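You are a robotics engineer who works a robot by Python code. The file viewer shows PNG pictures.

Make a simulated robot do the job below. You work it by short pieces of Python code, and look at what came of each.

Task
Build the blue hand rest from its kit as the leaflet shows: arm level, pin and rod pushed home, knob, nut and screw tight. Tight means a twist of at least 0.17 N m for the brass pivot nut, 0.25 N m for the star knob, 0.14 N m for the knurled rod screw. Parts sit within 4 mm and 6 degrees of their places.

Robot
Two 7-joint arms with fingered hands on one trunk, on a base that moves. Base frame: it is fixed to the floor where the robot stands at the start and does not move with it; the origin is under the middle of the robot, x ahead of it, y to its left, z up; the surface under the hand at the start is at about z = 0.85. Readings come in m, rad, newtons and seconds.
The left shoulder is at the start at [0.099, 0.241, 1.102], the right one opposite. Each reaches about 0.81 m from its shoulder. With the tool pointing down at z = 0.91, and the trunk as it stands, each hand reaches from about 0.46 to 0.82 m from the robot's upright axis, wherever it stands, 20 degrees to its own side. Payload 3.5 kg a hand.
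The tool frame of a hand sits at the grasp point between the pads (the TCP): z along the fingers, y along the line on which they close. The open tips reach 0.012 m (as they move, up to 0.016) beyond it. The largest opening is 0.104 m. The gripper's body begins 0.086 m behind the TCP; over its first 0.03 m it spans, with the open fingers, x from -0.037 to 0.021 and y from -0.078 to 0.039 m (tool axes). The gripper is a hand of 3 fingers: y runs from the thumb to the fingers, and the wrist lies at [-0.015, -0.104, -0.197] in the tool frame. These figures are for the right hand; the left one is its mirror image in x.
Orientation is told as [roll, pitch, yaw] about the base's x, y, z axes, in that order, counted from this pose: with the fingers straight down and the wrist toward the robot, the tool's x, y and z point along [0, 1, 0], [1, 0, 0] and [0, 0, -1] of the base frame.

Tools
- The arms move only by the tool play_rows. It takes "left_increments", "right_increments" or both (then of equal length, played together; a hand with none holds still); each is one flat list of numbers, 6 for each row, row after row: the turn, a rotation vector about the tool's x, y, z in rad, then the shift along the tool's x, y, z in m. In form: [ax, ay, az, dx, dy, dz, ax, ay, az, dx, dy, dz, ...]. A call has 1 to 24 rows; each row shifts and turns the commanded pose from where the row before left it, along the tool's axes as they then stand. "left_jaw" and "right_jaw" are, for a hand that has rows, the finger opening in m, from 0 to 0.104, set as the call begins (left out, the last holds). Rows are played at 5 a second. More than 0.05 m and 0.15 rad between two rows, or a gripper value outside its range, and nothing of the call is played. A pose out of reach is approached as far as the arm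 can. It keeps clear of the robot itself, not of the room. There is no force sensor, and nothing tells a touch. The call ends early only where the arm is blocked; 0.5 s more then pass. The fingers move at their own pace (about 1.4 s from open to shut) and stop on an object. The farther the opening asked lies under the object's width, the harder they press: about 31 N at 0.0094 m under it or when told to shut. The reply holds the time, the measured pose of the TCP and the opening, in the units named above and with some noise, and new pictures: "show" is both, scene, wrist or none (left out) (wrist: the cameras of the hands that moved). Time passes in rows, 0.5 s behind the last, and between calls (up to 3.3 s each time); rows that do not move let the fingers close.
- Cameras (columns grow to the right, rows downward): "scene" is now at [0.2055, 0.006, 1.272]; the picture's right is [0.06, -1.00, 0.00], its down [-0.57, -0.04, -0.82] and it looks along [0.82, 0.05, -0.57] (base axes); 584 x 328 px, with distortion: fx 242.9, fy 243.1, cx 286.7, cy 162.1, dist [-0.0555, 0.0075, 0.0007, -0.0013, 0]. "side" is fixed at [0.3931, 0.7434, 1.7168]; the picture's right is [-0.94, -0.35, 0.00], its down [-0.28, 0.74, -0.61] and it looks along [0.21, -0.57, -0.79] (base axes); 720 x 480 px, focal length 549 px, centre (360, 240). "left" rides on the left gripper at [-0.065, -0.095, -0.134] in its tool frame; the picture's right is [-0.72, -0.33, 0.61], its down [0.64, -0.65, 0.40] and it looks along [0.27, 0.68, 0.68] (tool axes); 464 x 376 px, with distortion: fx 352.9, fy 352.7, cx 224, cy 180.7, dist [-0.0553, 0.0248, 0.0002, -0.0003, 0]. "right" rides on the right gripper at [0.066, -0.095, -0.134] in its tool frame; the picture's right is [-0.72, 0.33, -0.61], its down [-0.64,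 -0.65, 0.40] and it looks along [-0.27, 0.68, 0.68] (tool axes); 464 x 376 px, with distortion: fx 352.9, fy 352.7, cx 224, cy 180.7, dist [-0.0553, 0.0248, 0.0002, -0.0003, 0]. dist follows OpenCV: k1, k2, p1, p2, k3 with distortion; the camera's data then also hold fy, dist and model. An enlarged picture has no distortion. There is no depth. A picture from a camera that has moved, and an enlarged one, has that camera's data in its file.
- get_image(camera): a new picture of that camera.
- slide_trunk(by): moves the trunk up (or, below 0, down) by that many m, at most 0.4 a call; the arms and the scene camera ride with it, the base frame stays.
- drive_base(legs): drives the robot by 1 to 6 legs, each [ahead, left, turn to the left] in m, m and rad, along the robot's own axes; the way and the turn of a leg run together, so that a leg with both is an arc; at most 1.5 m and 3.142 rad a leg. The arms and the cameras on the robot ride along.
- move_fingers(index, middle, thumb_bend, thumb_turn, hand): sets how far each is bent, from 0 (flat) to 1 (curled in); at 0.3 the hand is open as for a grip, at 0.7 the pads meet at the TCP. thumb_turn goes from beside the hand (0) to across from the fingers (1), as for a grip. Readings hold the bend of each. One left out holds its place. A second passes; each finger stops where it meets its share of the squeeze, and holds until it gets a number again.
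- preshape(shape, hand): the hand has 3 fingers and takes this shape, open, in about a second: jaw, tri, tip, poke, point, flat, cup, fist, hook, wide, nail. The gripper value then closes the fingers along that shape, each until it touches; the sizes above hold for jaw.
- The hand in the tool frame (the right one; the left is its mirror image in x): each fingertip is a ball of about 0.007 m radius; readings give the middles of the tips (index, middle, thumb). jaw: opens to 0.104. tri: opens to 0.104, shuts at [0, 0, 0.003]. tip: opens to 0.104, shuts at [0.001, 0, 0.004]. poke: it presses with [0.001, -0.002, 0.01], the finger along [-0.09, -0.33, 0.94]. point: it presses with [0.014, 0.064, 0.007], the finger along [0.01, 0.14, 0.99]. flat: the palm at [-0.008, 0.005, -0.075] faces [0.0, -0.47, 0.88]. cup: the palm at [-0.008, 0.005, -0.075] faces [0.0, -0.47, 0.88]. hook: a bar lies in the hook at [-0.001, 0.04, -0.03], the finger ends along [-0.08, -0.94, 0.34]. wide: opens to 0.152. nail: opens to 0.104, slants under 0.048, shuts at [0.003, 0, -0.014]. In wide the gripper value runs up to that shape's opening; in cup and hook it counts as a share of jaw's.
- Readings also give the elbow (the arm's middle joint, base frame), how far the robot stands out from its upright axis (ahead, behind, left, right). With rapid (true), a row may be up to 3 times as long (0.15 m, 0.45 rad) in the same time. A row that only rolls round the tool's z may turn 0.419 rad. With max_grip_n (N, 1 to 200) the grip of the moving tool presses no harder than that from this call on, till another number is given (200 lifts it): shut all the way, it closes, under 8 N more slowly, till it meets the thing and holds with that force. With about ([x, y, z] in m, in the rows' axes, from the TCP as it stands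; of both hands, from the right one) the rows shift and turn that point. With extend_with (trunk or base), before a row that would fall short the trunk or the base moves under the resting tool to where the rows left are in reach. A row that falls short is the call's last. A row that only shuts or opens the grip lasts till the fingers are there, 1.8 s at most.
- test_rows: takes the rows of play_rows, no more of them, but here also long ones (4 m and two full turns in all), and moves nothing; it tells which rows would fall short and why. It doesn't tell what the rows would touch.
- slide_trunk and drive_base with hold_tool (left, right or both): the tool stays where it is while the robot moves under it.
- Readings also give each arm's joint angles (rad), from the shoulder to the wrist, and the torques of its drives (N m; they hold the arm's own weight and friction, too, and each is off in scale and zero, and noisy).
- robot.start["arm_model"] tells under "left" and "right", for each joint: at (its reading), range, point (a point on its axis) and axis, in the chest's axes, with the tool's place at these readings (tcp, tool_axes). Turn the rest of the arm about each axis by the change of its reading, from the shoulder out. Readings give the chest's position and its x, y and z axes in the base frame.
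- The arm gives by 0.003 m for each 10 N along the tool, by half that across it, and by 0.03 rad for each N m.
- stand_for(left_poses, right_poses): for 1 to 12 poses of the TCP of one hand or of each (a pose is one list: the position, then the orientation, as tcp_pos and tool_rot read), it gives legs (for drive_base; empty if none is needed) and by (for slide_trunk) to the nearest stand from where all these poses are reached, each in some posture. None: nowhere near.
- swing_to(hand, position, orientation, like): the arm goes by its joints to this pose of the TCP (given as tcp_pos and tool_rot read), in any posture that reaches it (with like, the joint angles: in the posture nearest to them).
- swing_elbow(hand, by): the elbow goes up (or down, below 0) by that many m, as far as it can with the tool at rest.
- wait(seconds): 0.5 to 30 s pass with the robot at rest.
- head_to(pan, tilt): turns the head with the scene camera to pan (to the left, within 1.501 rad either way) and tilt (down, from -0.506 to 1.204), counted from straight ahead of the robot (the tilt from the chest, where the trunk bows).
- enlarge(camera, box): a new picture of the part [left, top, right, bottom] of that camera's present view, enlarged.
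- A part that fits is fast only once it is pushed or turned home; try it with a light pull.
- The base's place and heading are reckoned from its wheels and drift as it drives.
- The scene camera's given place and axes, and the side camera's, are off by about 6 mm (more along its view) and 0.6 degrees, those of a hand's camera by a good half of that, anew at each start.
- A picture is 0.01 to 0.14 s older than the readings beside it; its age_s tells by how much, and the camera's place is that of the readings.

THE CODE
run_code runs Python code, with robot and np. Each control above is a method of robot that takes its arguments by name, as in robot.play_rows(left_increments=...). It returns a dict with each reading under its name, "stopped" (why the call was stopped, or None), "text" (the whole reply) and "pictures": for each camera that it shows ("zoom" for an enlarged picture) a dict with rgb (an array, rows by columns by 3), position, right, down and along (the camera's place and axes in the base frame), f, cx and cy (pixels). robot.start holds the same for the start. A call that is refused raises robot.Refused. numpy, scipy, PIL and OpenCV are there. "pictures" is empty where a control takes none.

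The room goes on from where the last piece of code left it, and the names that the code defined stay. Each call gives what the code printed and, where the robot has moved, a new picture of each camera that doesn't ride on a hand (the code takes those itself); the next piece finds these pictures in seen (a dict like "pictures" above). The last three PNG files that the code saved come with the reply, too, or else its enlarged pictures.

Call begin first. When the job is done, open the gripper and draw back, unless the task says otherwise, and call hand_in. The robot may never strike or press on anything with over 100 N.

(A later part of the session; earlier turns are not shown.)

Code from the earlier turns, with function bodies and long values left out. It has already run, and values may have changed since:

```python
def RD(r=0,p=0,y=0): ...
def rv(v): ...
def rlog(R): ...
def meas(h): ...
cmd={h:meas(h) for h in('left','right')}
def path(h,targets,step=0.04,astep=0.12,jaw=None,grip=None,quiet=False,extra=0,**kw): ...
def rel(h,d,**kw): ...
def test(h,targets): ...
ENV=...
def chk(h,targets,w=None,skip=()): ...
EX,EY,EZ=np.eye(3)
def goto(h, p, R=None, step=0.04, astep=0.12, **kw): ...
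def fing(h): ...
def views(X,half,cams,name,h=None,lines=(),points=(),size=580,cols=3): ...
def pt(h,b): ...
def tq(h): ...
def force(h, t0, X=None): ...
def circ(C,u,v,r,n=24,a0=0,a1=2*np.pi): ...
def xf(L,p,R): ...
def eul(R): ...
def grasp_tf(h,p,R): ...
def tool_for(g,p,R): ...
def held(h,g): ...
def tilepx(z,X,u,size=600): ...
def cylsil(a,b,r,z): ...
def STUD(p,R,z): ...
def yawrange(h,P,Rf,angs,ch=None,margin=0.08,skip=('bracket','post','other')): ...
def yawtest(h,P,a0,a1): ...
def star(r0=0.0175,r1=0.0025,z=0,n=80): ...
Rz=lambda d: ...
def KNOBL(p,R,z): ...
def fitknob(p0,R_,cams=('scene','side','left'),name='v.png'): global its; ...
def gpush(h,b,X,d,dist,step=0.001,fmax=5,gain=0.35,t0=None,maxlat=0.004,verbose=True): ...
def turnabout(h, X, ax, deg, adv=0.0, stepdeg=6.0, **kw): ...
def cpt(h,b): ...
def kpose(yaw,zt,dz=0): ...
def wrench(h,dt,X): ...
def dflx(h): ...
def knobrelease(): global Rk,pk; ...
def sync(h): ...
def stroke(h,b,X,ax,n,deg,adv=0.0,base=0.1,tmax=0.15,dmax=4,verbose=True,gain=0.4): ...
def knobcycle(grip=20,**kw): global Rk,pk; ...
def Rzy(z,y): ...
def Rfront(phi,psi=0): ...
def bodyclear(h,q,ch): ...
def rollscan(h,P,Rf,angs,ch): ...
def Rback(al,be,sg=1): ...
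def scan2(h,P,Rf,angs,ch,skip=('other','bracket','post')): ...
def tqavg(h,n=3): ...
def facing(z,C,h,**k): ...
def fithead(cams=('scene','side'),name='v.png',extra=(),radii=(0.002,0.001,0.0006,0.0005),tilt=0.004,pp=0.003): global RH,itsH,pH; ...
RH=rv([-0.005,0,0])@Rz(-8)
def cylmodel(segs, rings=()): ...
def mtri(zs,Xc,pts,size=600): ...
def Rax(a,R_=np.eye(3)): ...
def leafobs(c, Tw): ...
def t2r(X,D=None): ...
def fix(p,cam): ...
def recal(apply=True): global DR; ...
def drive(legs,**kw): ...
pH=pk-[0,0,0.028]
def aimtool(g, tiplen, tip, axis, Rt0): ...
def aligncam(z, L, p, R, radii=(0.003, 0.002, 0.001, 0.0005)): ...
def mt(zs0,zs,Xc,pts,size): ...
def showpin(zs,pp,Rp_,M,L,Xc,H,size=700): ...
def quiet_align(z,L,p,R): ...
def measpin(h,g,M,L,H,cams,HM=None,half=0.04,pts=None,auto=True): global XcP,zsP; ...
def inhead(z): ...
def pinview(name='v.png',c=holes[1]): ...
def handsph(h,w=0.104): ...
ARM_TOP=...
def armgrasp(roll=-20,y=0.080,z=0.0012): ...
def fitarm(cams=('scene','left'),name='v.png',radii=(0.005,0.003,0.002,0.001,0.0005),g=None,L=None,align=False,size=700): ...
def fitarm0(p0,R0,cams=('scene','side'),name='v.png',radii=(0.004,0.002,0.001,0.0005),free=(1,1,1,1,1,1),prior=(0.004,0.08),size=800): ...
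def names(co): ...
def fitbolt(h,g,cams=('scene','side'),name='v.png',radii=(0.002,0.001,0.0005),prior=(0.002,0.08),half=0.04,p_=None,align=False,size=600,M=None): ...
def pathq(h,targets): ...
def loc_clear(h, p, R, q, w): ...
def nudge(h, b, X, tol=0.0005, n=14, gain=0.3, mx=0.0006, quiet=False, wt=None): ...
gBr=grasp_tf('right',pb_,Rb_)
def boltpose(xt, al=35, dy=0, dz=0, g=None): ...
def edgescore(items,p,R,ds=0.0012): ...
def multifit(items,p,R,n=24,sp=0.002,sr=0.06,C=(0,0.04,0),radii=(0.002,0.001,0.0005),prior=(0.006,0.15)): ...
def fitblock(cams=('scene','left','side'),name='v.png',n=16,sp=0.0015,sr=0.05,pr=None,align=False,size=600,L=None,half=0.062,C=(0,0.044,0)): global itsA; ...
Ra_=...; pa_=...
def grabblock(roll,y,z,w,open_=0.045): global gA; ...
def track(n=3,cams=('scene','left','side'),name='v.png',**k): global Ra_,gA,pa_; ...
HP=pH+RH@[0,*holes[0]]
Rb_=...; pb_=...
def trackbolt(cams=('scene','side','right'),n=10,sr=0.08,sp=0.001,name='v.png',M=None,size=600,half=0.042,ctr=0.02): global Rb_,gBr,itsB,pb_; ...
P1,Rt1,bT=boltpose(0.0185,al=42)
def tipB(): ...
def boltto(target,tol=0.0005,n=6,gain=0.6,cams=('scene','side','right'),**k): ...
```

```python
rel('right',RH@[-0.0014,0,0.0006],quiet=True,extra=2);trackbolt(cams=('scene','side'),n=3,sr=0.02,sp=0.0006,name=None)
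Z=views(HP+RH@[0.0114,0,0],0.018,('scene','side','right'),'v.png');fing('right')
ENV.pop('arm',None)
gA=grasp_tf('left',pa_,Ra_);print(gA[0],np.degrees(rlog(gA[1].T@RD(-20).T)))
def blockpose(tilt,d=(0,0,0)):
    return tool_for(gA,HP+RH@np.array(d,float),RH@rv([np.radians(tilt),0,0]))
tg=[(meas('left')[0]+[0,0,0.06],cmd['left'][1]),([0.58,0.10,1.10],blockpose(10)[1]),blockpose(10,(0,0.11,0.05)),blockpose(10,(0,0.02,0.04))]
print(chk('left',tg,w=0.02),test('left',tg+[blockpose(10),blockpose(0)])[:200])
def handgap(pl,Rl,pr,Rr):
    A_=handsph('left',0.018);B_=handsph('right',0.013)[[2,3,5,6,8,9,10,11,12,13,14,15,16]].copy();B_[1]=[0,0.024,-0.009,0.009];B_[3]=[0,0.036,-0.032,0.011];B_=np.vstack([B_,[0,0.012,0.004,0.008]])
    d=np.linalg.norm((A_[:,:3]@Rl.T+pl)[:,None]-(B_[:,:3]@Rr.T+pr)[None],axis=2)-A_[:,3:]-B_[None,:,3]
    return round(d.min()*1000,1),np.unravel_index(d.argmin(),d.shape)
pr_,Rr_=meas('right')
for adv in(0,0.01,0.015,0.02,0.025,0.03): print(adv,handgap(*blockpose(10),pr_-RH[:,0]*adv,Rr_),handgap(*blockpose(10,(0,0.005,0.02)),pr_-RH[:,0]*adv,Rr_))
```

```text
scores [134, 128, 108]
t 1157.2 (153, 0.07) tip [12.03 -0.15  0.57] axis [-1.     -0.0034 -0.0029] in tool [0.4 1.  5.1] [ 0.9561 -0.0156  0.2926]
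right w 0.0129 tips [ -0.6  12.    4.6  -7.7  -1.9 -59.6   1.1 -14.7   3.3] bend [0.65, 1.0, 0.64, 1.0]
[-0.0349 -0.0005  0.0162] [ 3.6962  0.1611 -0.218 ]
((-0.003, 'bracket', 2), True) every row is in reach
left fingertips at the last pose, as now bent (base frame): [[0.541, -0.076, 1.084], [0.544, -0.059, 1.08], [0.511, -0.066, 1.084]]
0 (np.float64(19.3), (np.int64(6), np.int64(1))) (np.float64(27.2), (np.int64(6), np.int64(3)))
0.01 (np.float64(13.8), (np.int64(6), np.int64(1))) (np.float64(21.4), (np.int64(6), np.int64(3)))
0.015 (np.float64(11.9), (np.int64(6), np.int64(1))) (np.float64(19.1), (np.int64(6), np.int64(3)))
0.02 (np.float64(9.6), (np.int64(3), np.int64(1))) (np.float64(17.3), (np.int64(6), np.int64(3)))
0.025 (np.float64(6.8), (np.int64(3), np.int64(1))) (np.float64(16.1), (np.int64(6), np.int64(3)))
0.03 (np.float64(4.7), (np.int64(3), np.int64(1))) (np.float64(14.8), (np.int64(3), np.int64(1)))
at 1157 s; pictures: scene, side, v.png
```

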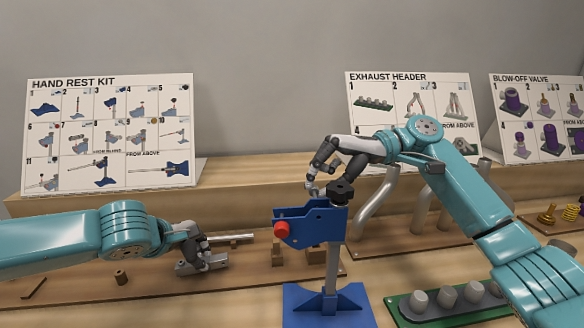

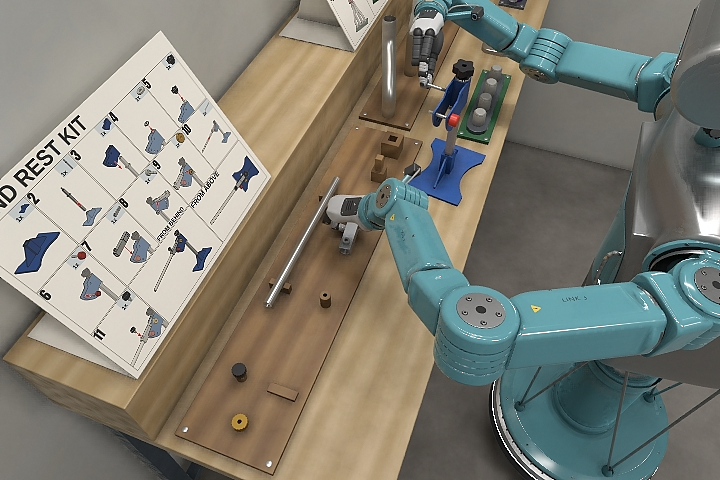

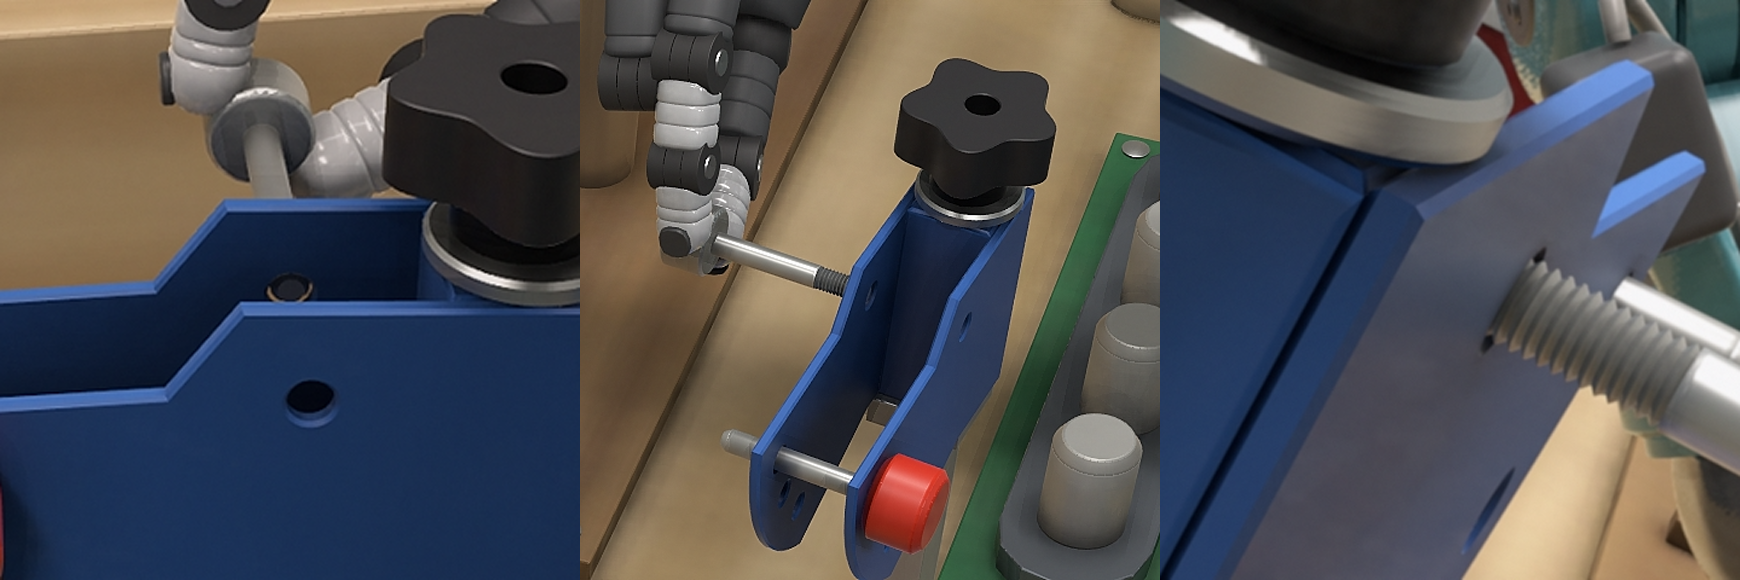

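```python
path('left',tg,step=0.03,astep=0.08);fing('left')
T=track(n=8,cams=('scene','side','left'),align=True)
def blk(): return (RH.T@(pa_-HP)*1000).round(2),np.degrees(rlog(RH.T@Ra_)).round(2)
print(blk())
Z=views(HP+RH@[0.0114,0,0],0.018,('scene','right'),'w.png')
```

```text
left pos [ 0.5296 -0.0487  1.1328] rpy [-6.7  0.3 -8.2] err mm [ 0.3 -1.5 -0.1] deg [-0.   0.4  0.3] w 0.0182 q [ 2.43  0.19 -1.6   1.54  1.62 -1.37  1.31]
left w 0.0182 tips [ -6.8  14.6   4.6  11.   15.1   2.8  -1.3 -17.4   2.9] bend [0.64, 0.64, 0.63, 1.0]
cam left shift [ 0.7 -0.7  0.5] (158, 0.16)
scores [689, 682, 594, 572, 494, 434, 422, 395]
block [ 0.5253 -0.0852  1.1182] [ 9.6  -0.62 -6.77] (726, 0.17)
 t 1160.7 tips in block [ 14.4  30.5   5.7  15.3  48.1   2.4 -17.5  37.    5.9] w 0.0182 tool [ -6.8  14.6  11.   15.1  -1.3 -17.4]
(array([ 2.07, 18.33, 37.44]), array([9.91, 0.33, 1.49]))
at 1161 s; pictures: scene, side, v.png, w.png
```

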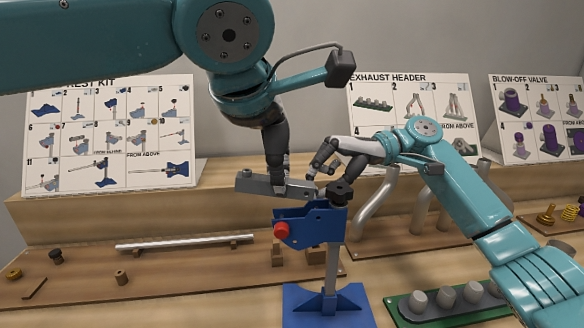

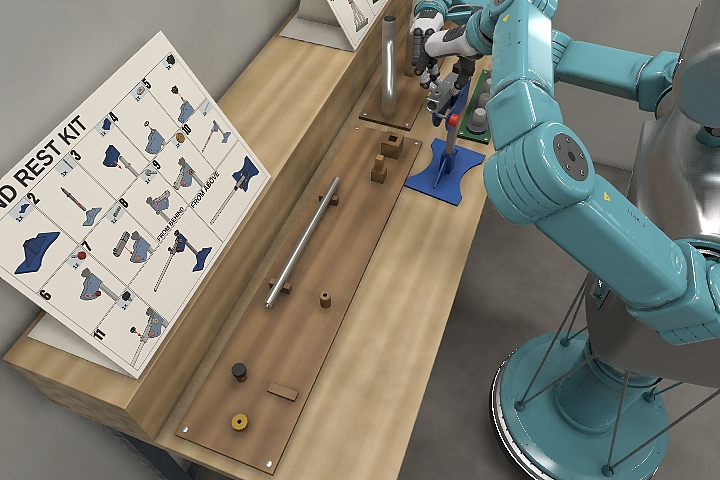

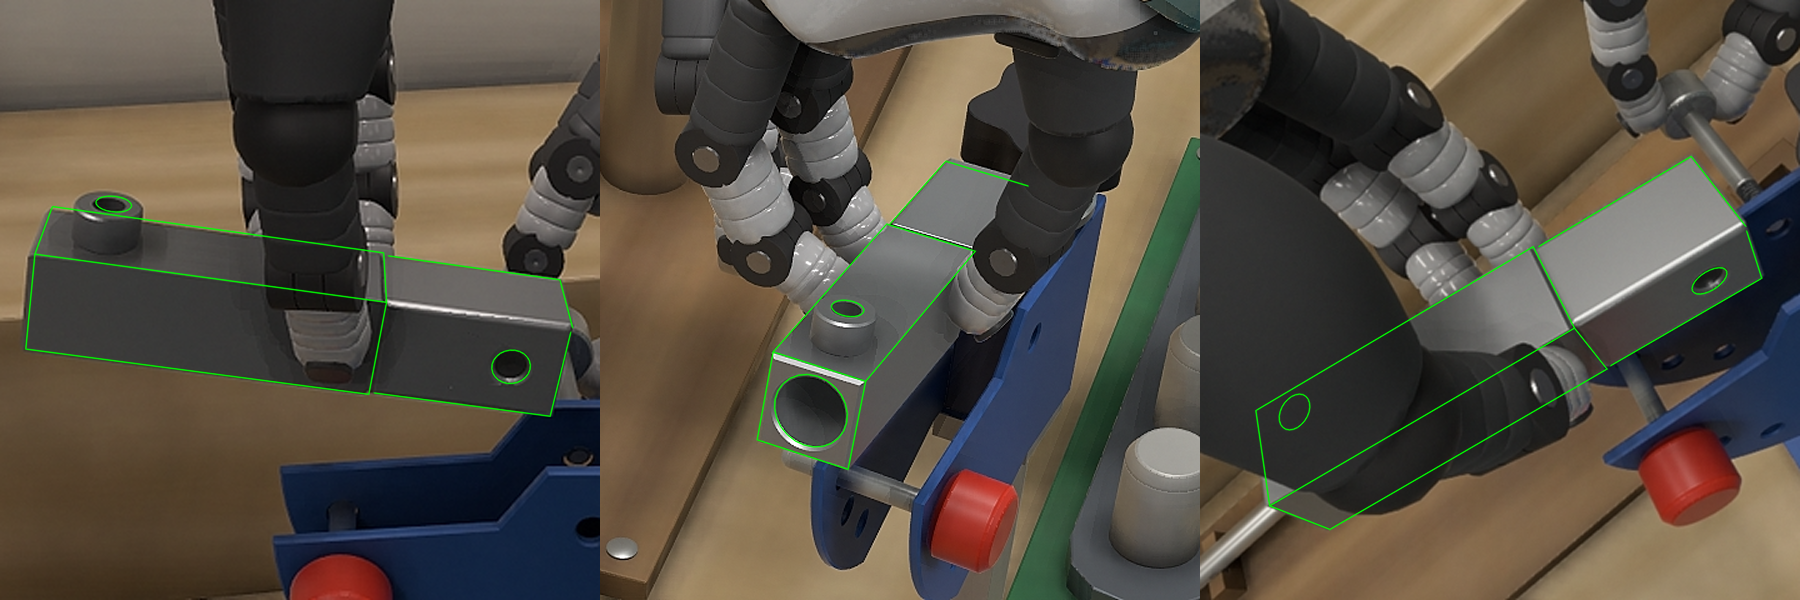

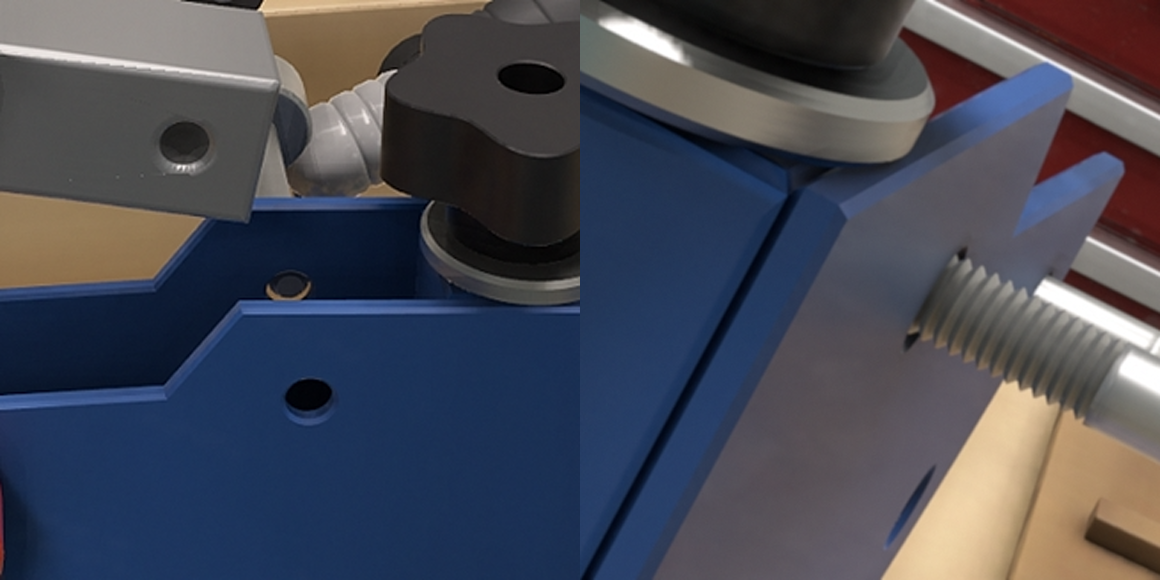

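```python
def blockto(tilt,d,gain=1.0,step=0.01,cams=('scene','side'),n=3,name='v.png',**k):
    # shift the commanded pose by what the seen block is off
    Rw=RH@rv([np.radians(tilt),0,0]);pw=HP+RH@np.array(d,float)
    Q=rv(gain*rlog(Rw@Ra_.T));pc,Rc=cmd['left'];pm=meas('left')[0]
    path('left',[(pc+gain*(pw-pa_)+(Q-np.eye(3))@(pm-pa_),Q@Rc)],step=step,astep=0.05,quiet=True,extra=2)
    T=track(n=n,cams=cams,name=name,size=800,**k);print('   block',*blk());return T
blockto(8,(0,0.008,0.030));blockto(8,(0,0.008,0.029),gain=0.7)
```

```text
scores [519, 519, 518]
block [ 0.521  -0.0955  1.1106] [ 7.36 -0.48 -8.73] (579, 0.02)
 t 1161.6 tips in block [ 14.2  30.    5.3  15.1  47.6   2.2 -16.7  37.5   5. ] w 0.0182 tool [ -6.8  14.6  11.   15.1  -0.1 -16.5]
   block [-0.67  7.52 29.79] [ 7.66  0.31 -0.46]
scores [512, 512, 511]
block [ 0.5213 -0.0946  1.11  ] [ 8.09 -0.42 -9.12] (583, 0.02)
 t 1162.3 tips in block [ 15.3  30.6   6.   14.9  47.3   2.1 -16.7  36.8   5.1] w 0.0184 tool [ -6.1  15.6  11.   15.1  -0.1 -16.5]
   block [-0.56  8.52 29.14] [ 8.39  0.42 -0.85]
at 1162 s; pictures: scene, side, v.png
```

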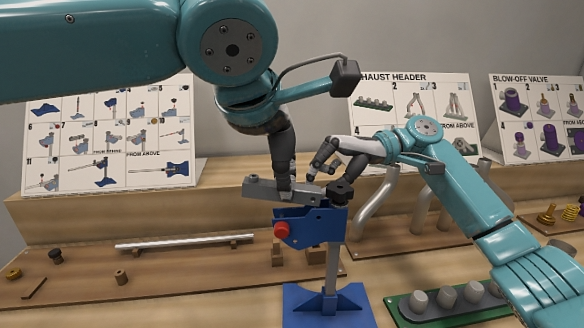

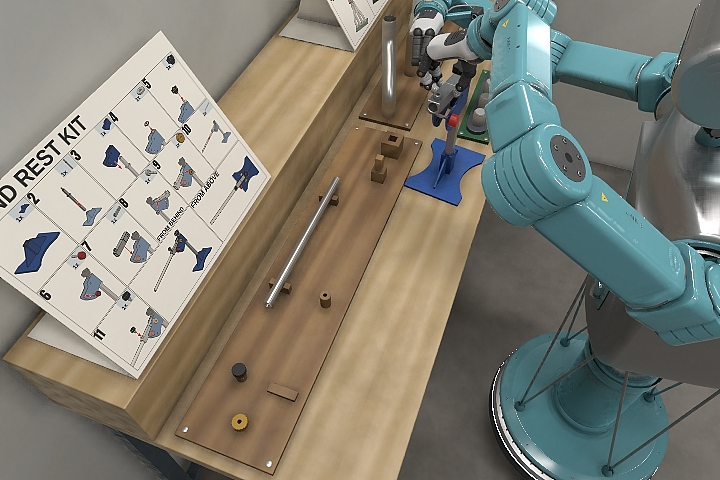

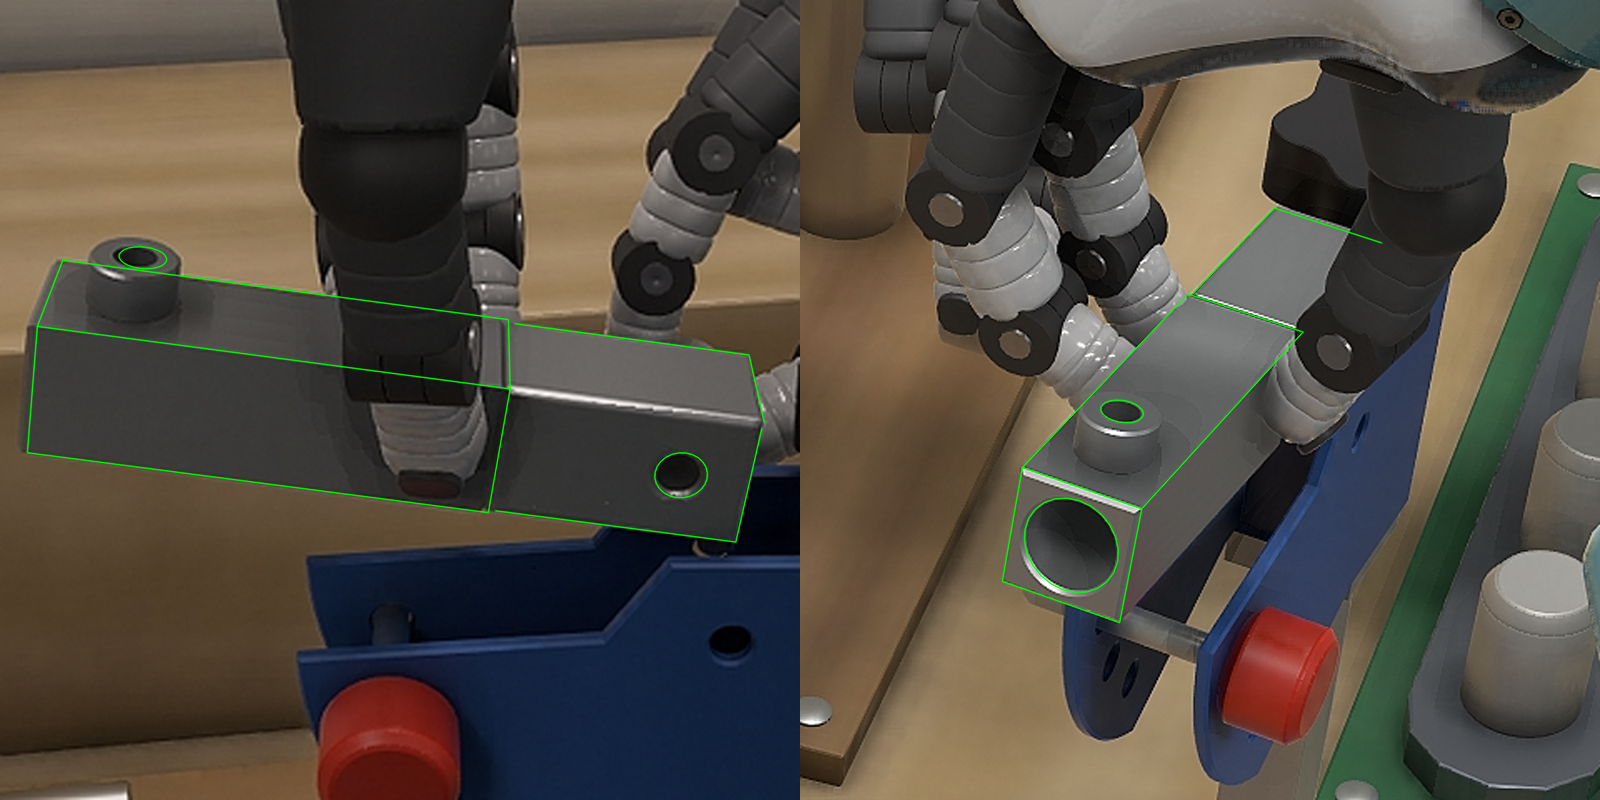

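```python
ARMU=[ARM_TOP[0],ARM_TOP[1],np.array([[-0.011,0.099,0.011],[-0.011,0.1,-0.011],[-0.011,0.06,-0.011]]),circ([0,0.0855,0.019],EX,EY,0.0036),np.array([[-0.0105,0.027,0.0107],[-0.0105,-0.0108,0.0107]])]
for d_ in((0,0.007,0.024),(0,0.005,0.018),(0,0.003,0.012)):
    T=blockto(8,d_,step=0.003,L={'scene':ARMU} if d_[2]<0.02 else None)
    b_=blk()
    if abs(b_[0][2]-d_[2]*1000)>2.5 or T[:,2].max()>7.5: print('hold');break
fing('right')
```

```text
scores [521, 519, 505]
block [ 0.5221 -0.0963  1.1052] [ 7.49 -1.18 -8.66] (591, 0.08)
 t 1163.2 tips in block [ 16.1  32.1   6.7  15.6  48.8   2.9 -16.   38.2   5.8] w 0.0184 tool [ -6.1  15.6  11.   15.1  -0.1 -16.5]
   block [ 0.47  6.96 24.32] [ 7.84 -0.38 -0.39]
scores [461, 368, 208]
block [ 0.5223 -0.0987  1.0995] [ 7.24 -0.29 -7.56] (531, 0.16)
 t 1164.3 tips in block [ 15.5  31.    5.7  15.2  47.7   2.  -16.5  37.5   4.8] w 0.0185 tool [ -6.1  15.6  11.   15.1  -0.1 -16.5]
   block [ 0.97  4.66 18.61] [7.53 0.49 0.72]
scores [471, 470, 301]
block [ 0.5216 -0.1002  1.0932] [ 7.41 -0.78 -7.8 ] (542, 0.15)
 t 1165.4 tips in block [ 16.3  31.9   5.2  16.1  48.7   1.6 -15.7  38.4   4.2] w 0.0185 tool [ -6.1  15.6  11.   15.1  -0.1 -16.5]
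   block [ 0.51  3.05 12.37] [7.74 0.01 0.47]
right w 0.0143 tips [  0.6  13.2   4.2  -7.7  -1.9 -59.6   0.2 -14.2   1.9] bend [0.65, 1.0, 0.64, 1.0]
at 1165 s; pictures: scene, side, v.png
```

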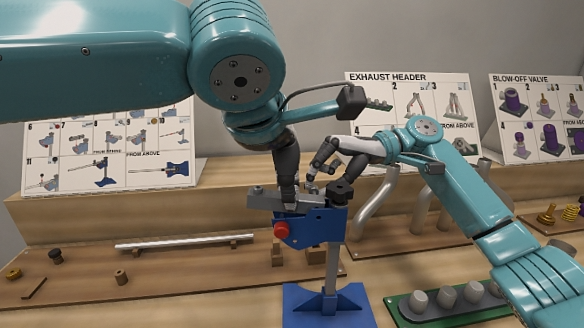

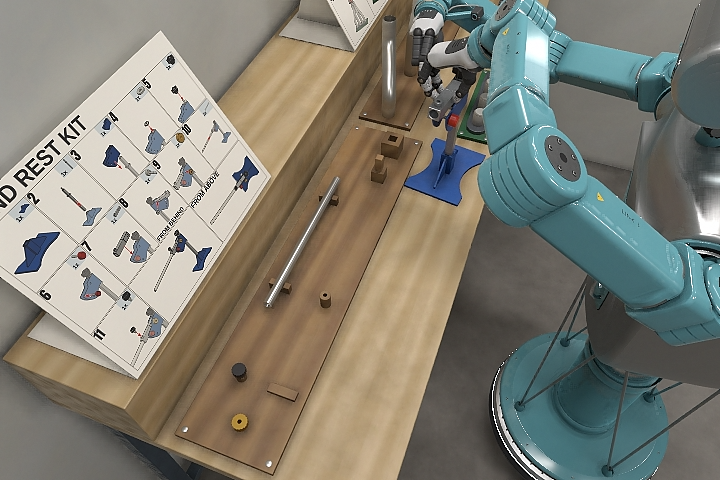

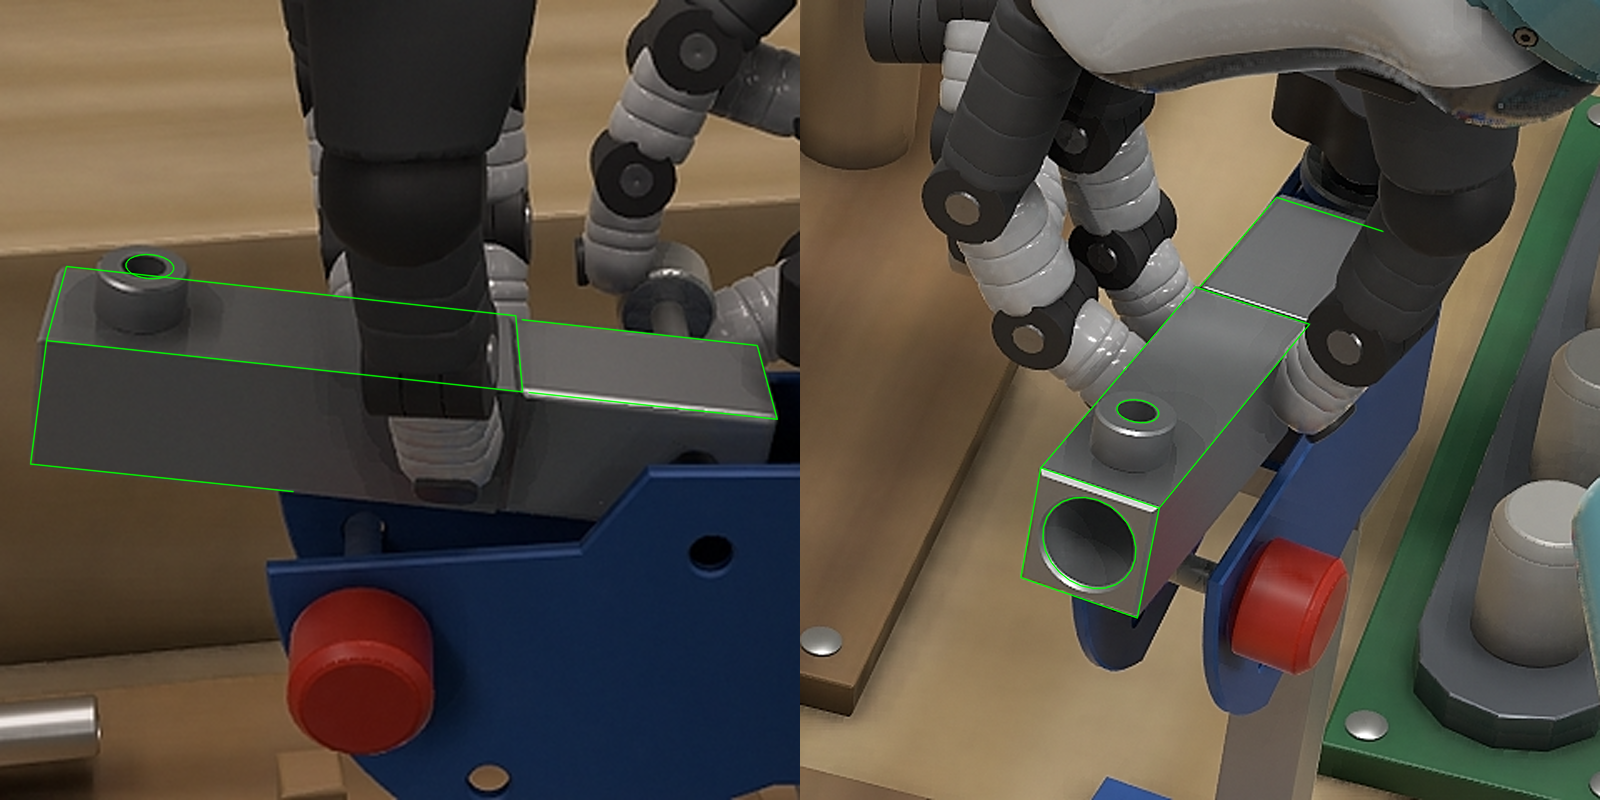

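```python
ARMU2=[np.array([[0.011,0.028,0.011],[0.011,0.1,0.011],[-0.011,0.1,0.011],[-0.011,0.028,0.011],[0.011,0.028,0.011]]),np.array([[-0.011,0.1,0.011],[-0.011,0.1,-0.011],[-0.011,0.07,-0.011]]),circ([0,0.0862,0.019],EX,EY,0.0036),np.array([[0.0105,0.027,0.0107],[0.0105,-0.0108,0.0107],[-0.0105,-0.0108,0.0107]]),np.array([[-0.0105,0.027,0.0107],[-0.0105,0.012,0.0107]])]
t0L=tq('left')
for d_ in((0,0.0015,0.007),(0,0.0005,0.003),(0,0,0.0)):
    T=blockto(8,d_,step=0.002,L={'scene':ARMU2});print('F',force('left',t0L).round(1))
    b_=blk()
    if abs(b_[0][2]-d_[2]*1000)>2 or T[:,2].max()>7.5: print('hold');break
pH_old,RH_old=pH.copy(),RH.copy()
fithead(cams=('scene',),name=None,pp=0.001);print((pH-pH_old)*1000)
pH,RH=pH_old,RH_old
Z=views(HP+RH@[-0.0114,0,0],0.014,('scene','left'),'w.png',size=800)
```

```text
scores [462, 461, 170]
block [ 0.5206 -0.1015  1.0877] [ 7.68 -0.45 -8.33] (551, 0.12)
 t 1166.5 tips in block [ 16.2  32.6   5.4  16.   49.4   1.9 -15.8  39.1   4.2] w 0.0185 tool [ -6.1  15.6  11.   15.1  -0.1 -16.5]
   block [-0.37  1.68  6.81] [ 7.98  0.36 -0.06]
F [ 0.3 -0.3 -0.8]
scores [472, 471, 471]
block [ 0.5209 -0.103   1.0836] [ 7.63 -1.02 -8.32] (518, 0.09)
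 t 1167.5 tips in block [ 16.3  31.5   5.6  16.1  48.2   2.  -15.7  38.    4.4] w 0.0185 tool [ -6.1  15.6  11.   15.1  -0.1 -16.5]
   block [0.15 0.3  2.67] [ 7.98 -0.22 -0.05]
F [-0.1  0.1 -0. ]
scores [468, 468, 467]
block [ 0.5205 -0.103   1.0811] [ 7.54 -1.02 -8.31] (545, 0.11)
 t 1168.4 tips in block [ 16.1  32.3   5.7  15.9  49.1   2.2 -15.9  38.8   4.7] w 0.0185 tool [ -6.1  15.6  11.   15.1  -0.1 -16.5]
   block [-0.24  0.25  0.18] [ 7.89 -0.22 -0.04]
F [ 0.4 -0.4 -0.8]
head [ 0.5153 -0.132   1.0963] [-0.26 -0.36 -8.05] (244, 0.03)
[-1.0526  0.62    0.4818]
at 1168 s; pictures: scene, side, v.png, w.png
```

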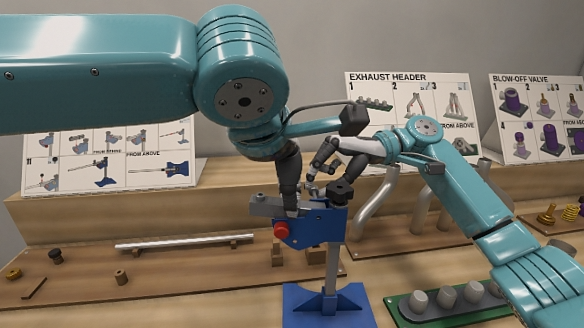

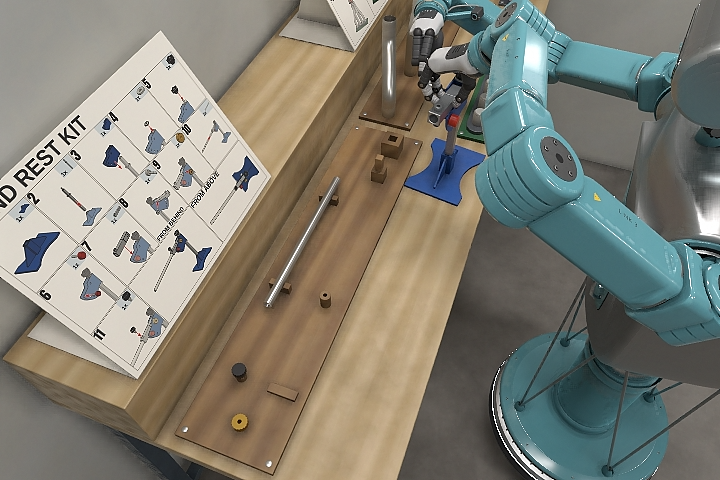

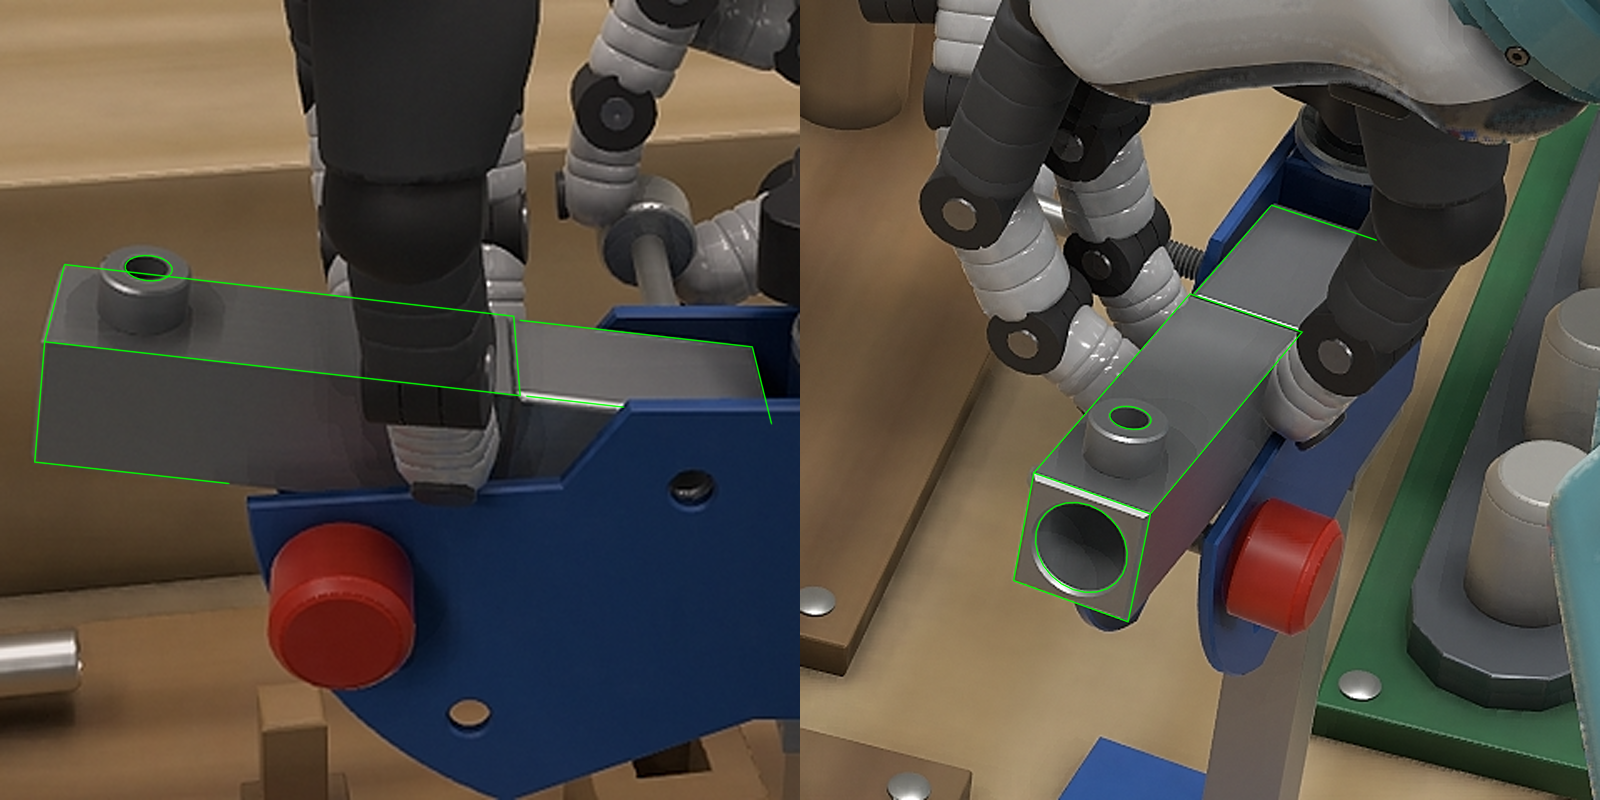

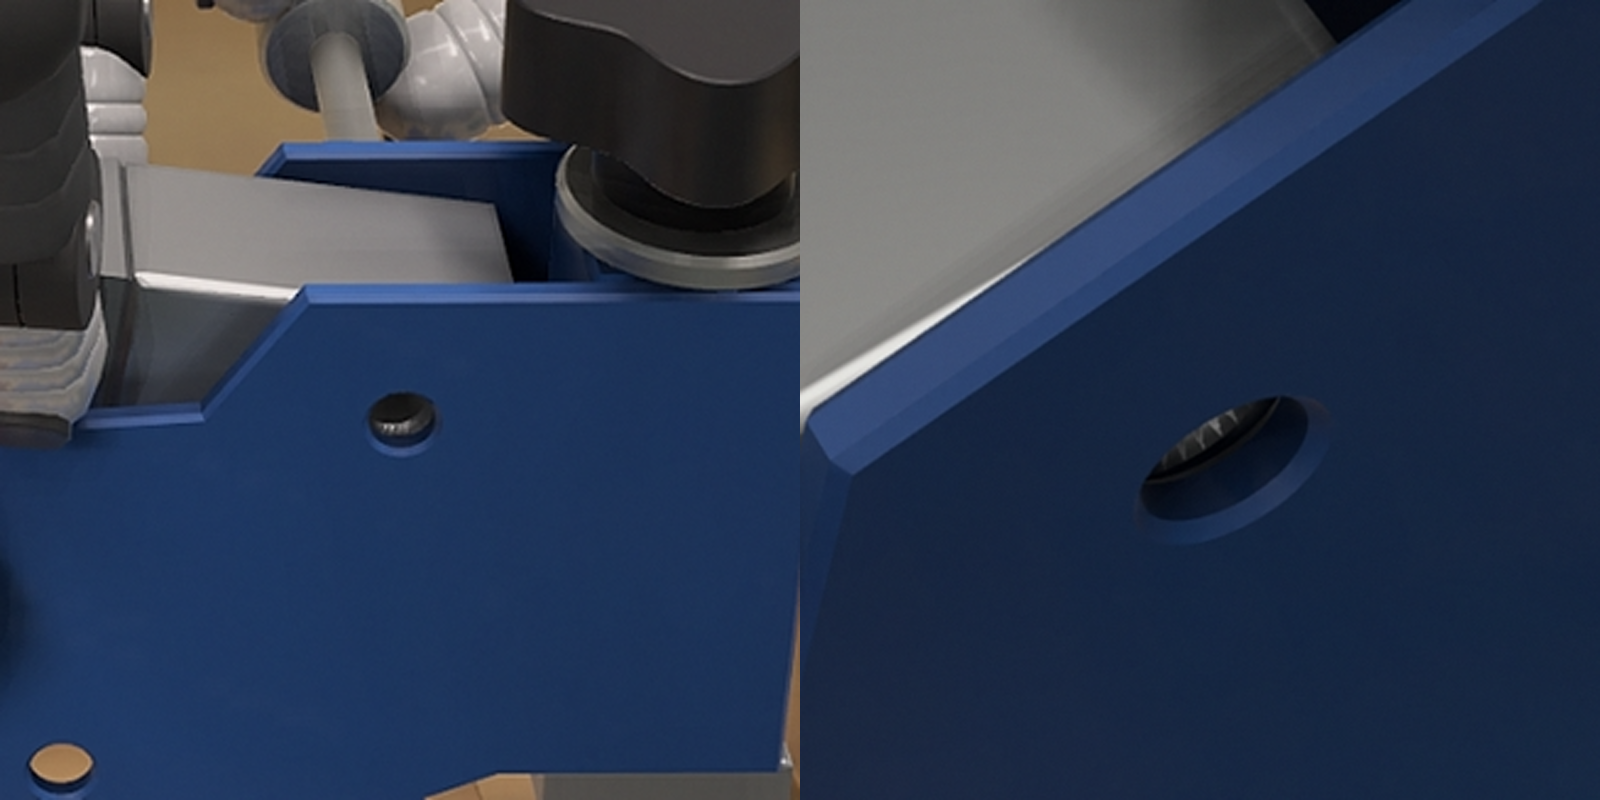

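```python
trackbolt(cams=('scene','right'),n=3,sr=0.02,sp=0.0006,name='w.png',size=700)
bHr=gBr[0]+gBr[1]@[0,0,-0.006]
X_=pt('right',bHr);print(RH.T@(X_-HP)*1000)
rel('right',-RH[:,0]*0.0005,quiet=True);t0R=tq('right')
gpush('right',bHr,X_,-RH[:,0],0.016,step=0.002,fmax=5,t0=t0R);fing('right')
Z=views(HP+RH@[0.02,0,0],0.04,('scene','side','right'),'v.png')
```

```text
scores [137, 125, 106]
t 1168.4 (175, 0.12) tip [12.57 -0.11  0.93] axis [-0.9999 -0.0072 -0.0134] in tool [0.1 2.3 4.5] [ 0.9544 -0.0254  0.2975]
[61.5648  0.2391  1.5907]
2.0 rel [-3.9 -0.1 -0.8] lag [-2.2 -1.7 -1.1] F [-0.2  0.4 -0.2]
4.0 rel [-5.9  2.   0.2] lag [-2.2 -0.1 -0.3] F [-0.4  0.3 -0.3]
6.0 rel [-6.9  2.3 -0.3] lag [-1.2  0.3 -0.7] F [-0.3  0.5 -0.1]
8.0 rel [-10.6   1.5  -0.6] lag [-2.8 -0.4 -1.1] F [-0.3  0.8  0.1]
10.0 rel [-10.9   1.4   1.2] lag [-1.2 -0.8  0.5] F [-0.1  0.3  0.1]
12.0 rel [-13.4   3.6   0.7] lag [-1.7  1.1  0.4] F [-0.2  0.9 -0. ]
14.0 rel [-15.5   2.6  -0.4] lag [-1.7  0.4 -0.4] F [0. 1. 0.]
16.0 rel [-17.7   2.2   0.5] lag [-1.9 -0.2  0.4] F [-0.3  1.1 -0.1]
right w 0.0133 tips [  0.6  13.2   4.2  -7.7  -1.9 -59.6   0.5 -14.4   3. ] bend [0.65, 1.0, 0.65, 1.0]
at 1174 s; pictures: scene, side, w.png, v.png
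```

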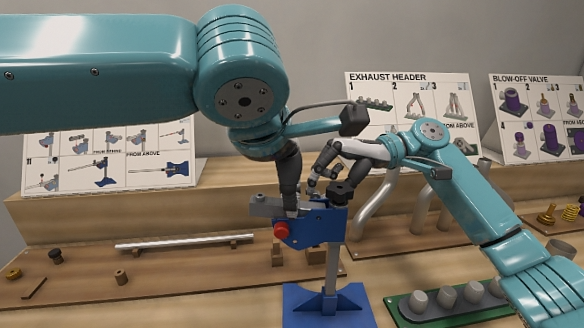

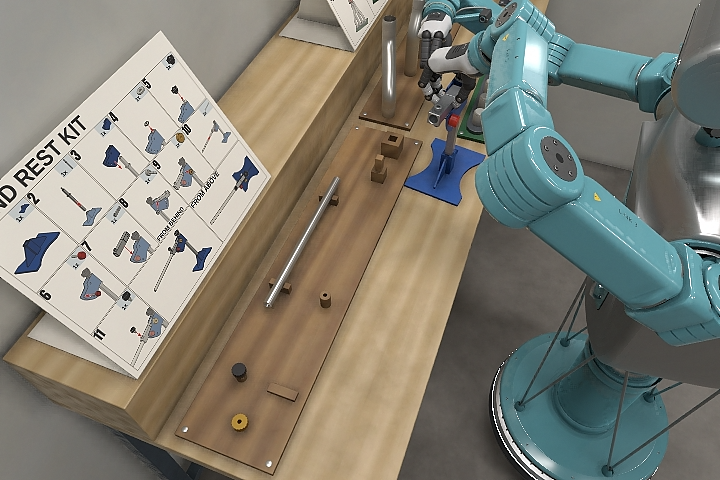

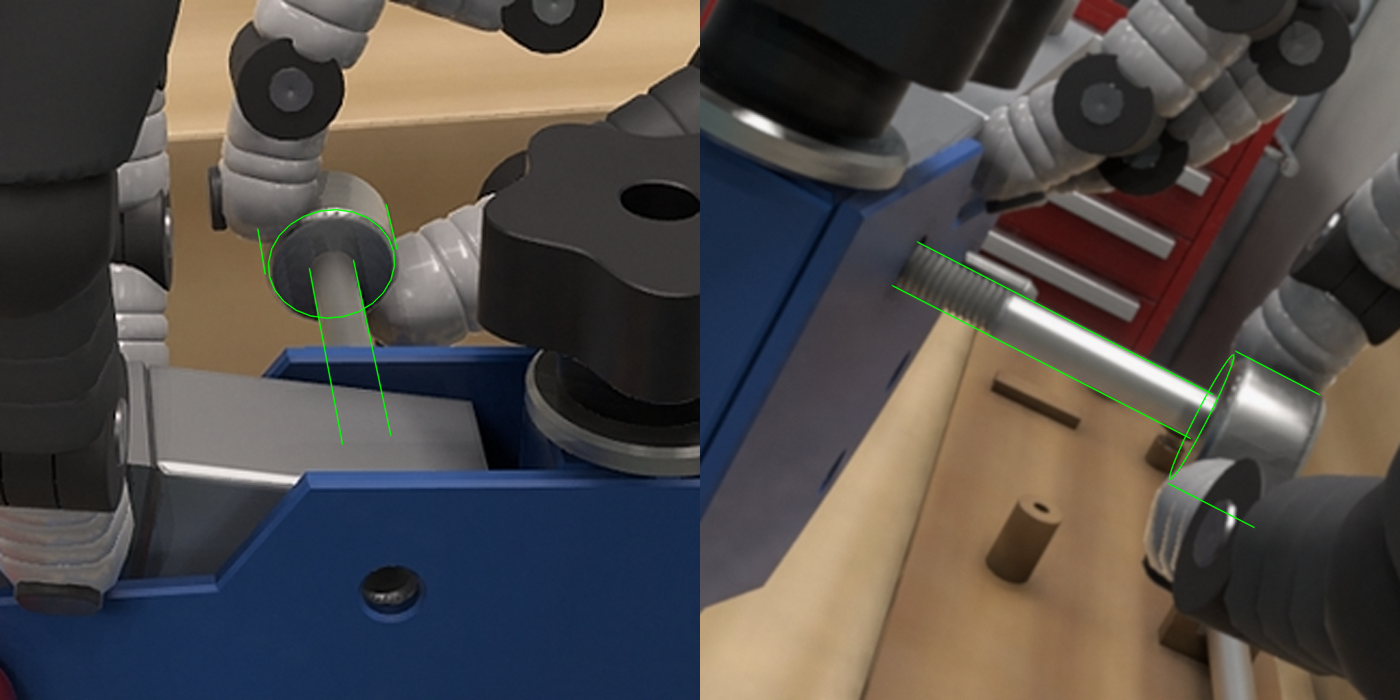

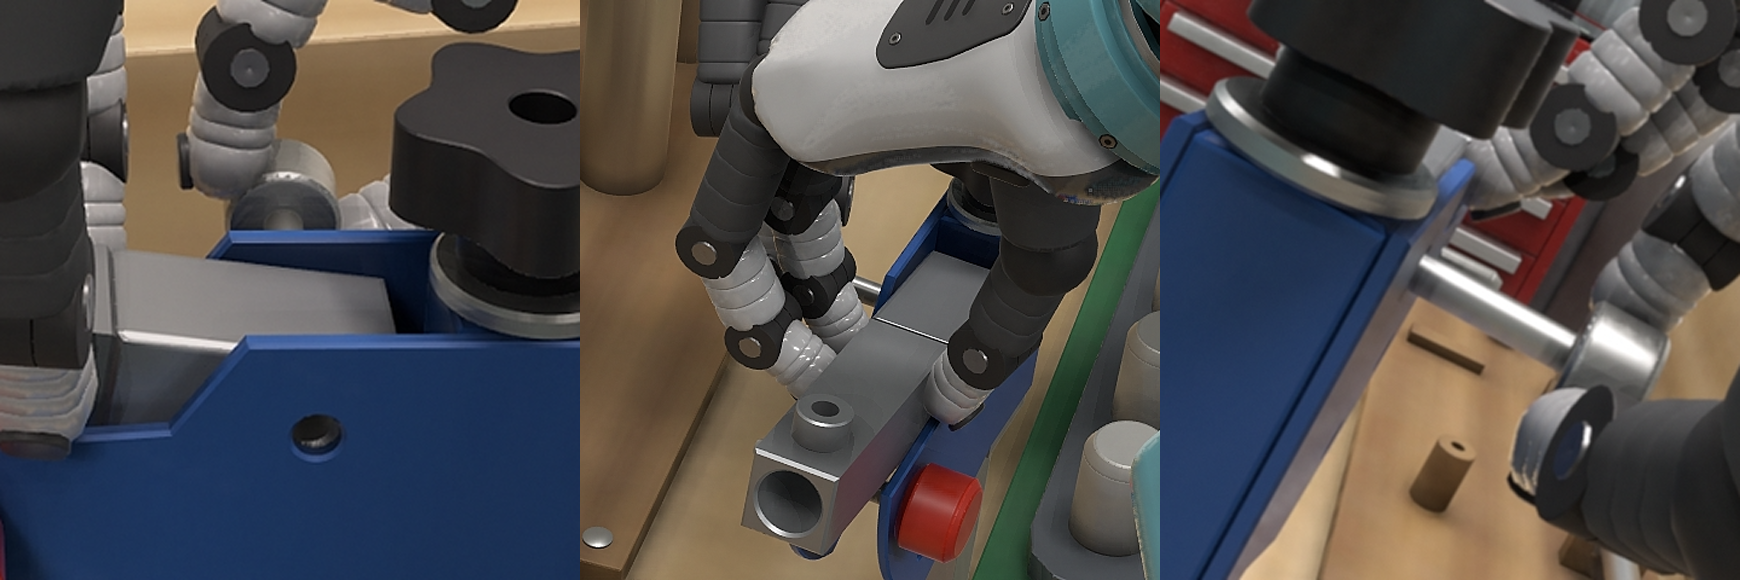

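```python
gpush('right',bHr,X_,-RH[:,0],0.008,step=0.002,fmax=4,t0=t0R);fing('right')
t0L=tq('left')
for k_ in range(2):
    turnabout('left',HP,RH[:,0],-2.0,extra=1);print('F',force('left',t0L).round(1))
    T=track(n=3,cams=('scene','side'),L={'scene':ARMU2},size=800);print('   block',*blk())
Z=views(HP+RH@[0.0,0,0],0.03,('scene','left','right'),'w.png')
```

```text
2.0 rel [-20.    2.4  -1. ] lag [-2.3 -0.4 -0.9] F [-0.3  1.1 -0.1]
4.0 rel [-20.2   3.2   0. ] lag [-0.5 -0.1 -0.2] F [-0.2  1.7  0.1]
6.0 rel [-24.5   2.9   0.6] lag [-2.8 -0.6  0.4] F [-0.2  1.4  0.2]
8.0 rel [-25.2   5.3   0. ] lag [-1.6  1.3  0.1] F [-0.2  1.6  0.3]
right w 0.0134 tips [  1.   12.8   3.6  -7.7  -1.9 -59.6   1.  -14.3   2.5] bend [0.65, 1.0, 0.65, 1.0]
F [-0.3  0.5  0.4]
scores [464, 464, 439]
block [ 0.5206 -0.1034  1.0805] [ 5.68 -0.61 -8.04] (556, 0.12)
 t 1176.5 tips in block [ 15.   33.5   7.   16.5  51.    3.6 -15.9  39.6   6.1] w 0.0168 tool [ -6.1  14.3  11.7  15.4  -0.8 -16.7]
   block [-0.07 -0.17 -0.4 ] [6.   0.05 0.24]
F [0.7 0.5 2.1]
scores [460, 459, 315]
block [ 0.5205 -0.1035  1.0808] [ 4.4  -0.57 -7.81] (530, 0.04)
 t 1177.4 tips in block [ 15.4  31.9   7.4  16.5  48.7   3.9 -15.2  38.3   7.2] w 0.016 tool [ -6.1  14.3  11.   14.9  -0.8 -16.5]
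   block [-0.2  -0.23 -0.11] [4.72 0.   0.47]
at 1177 s; pictures: scene, side, v.png, w.png
```

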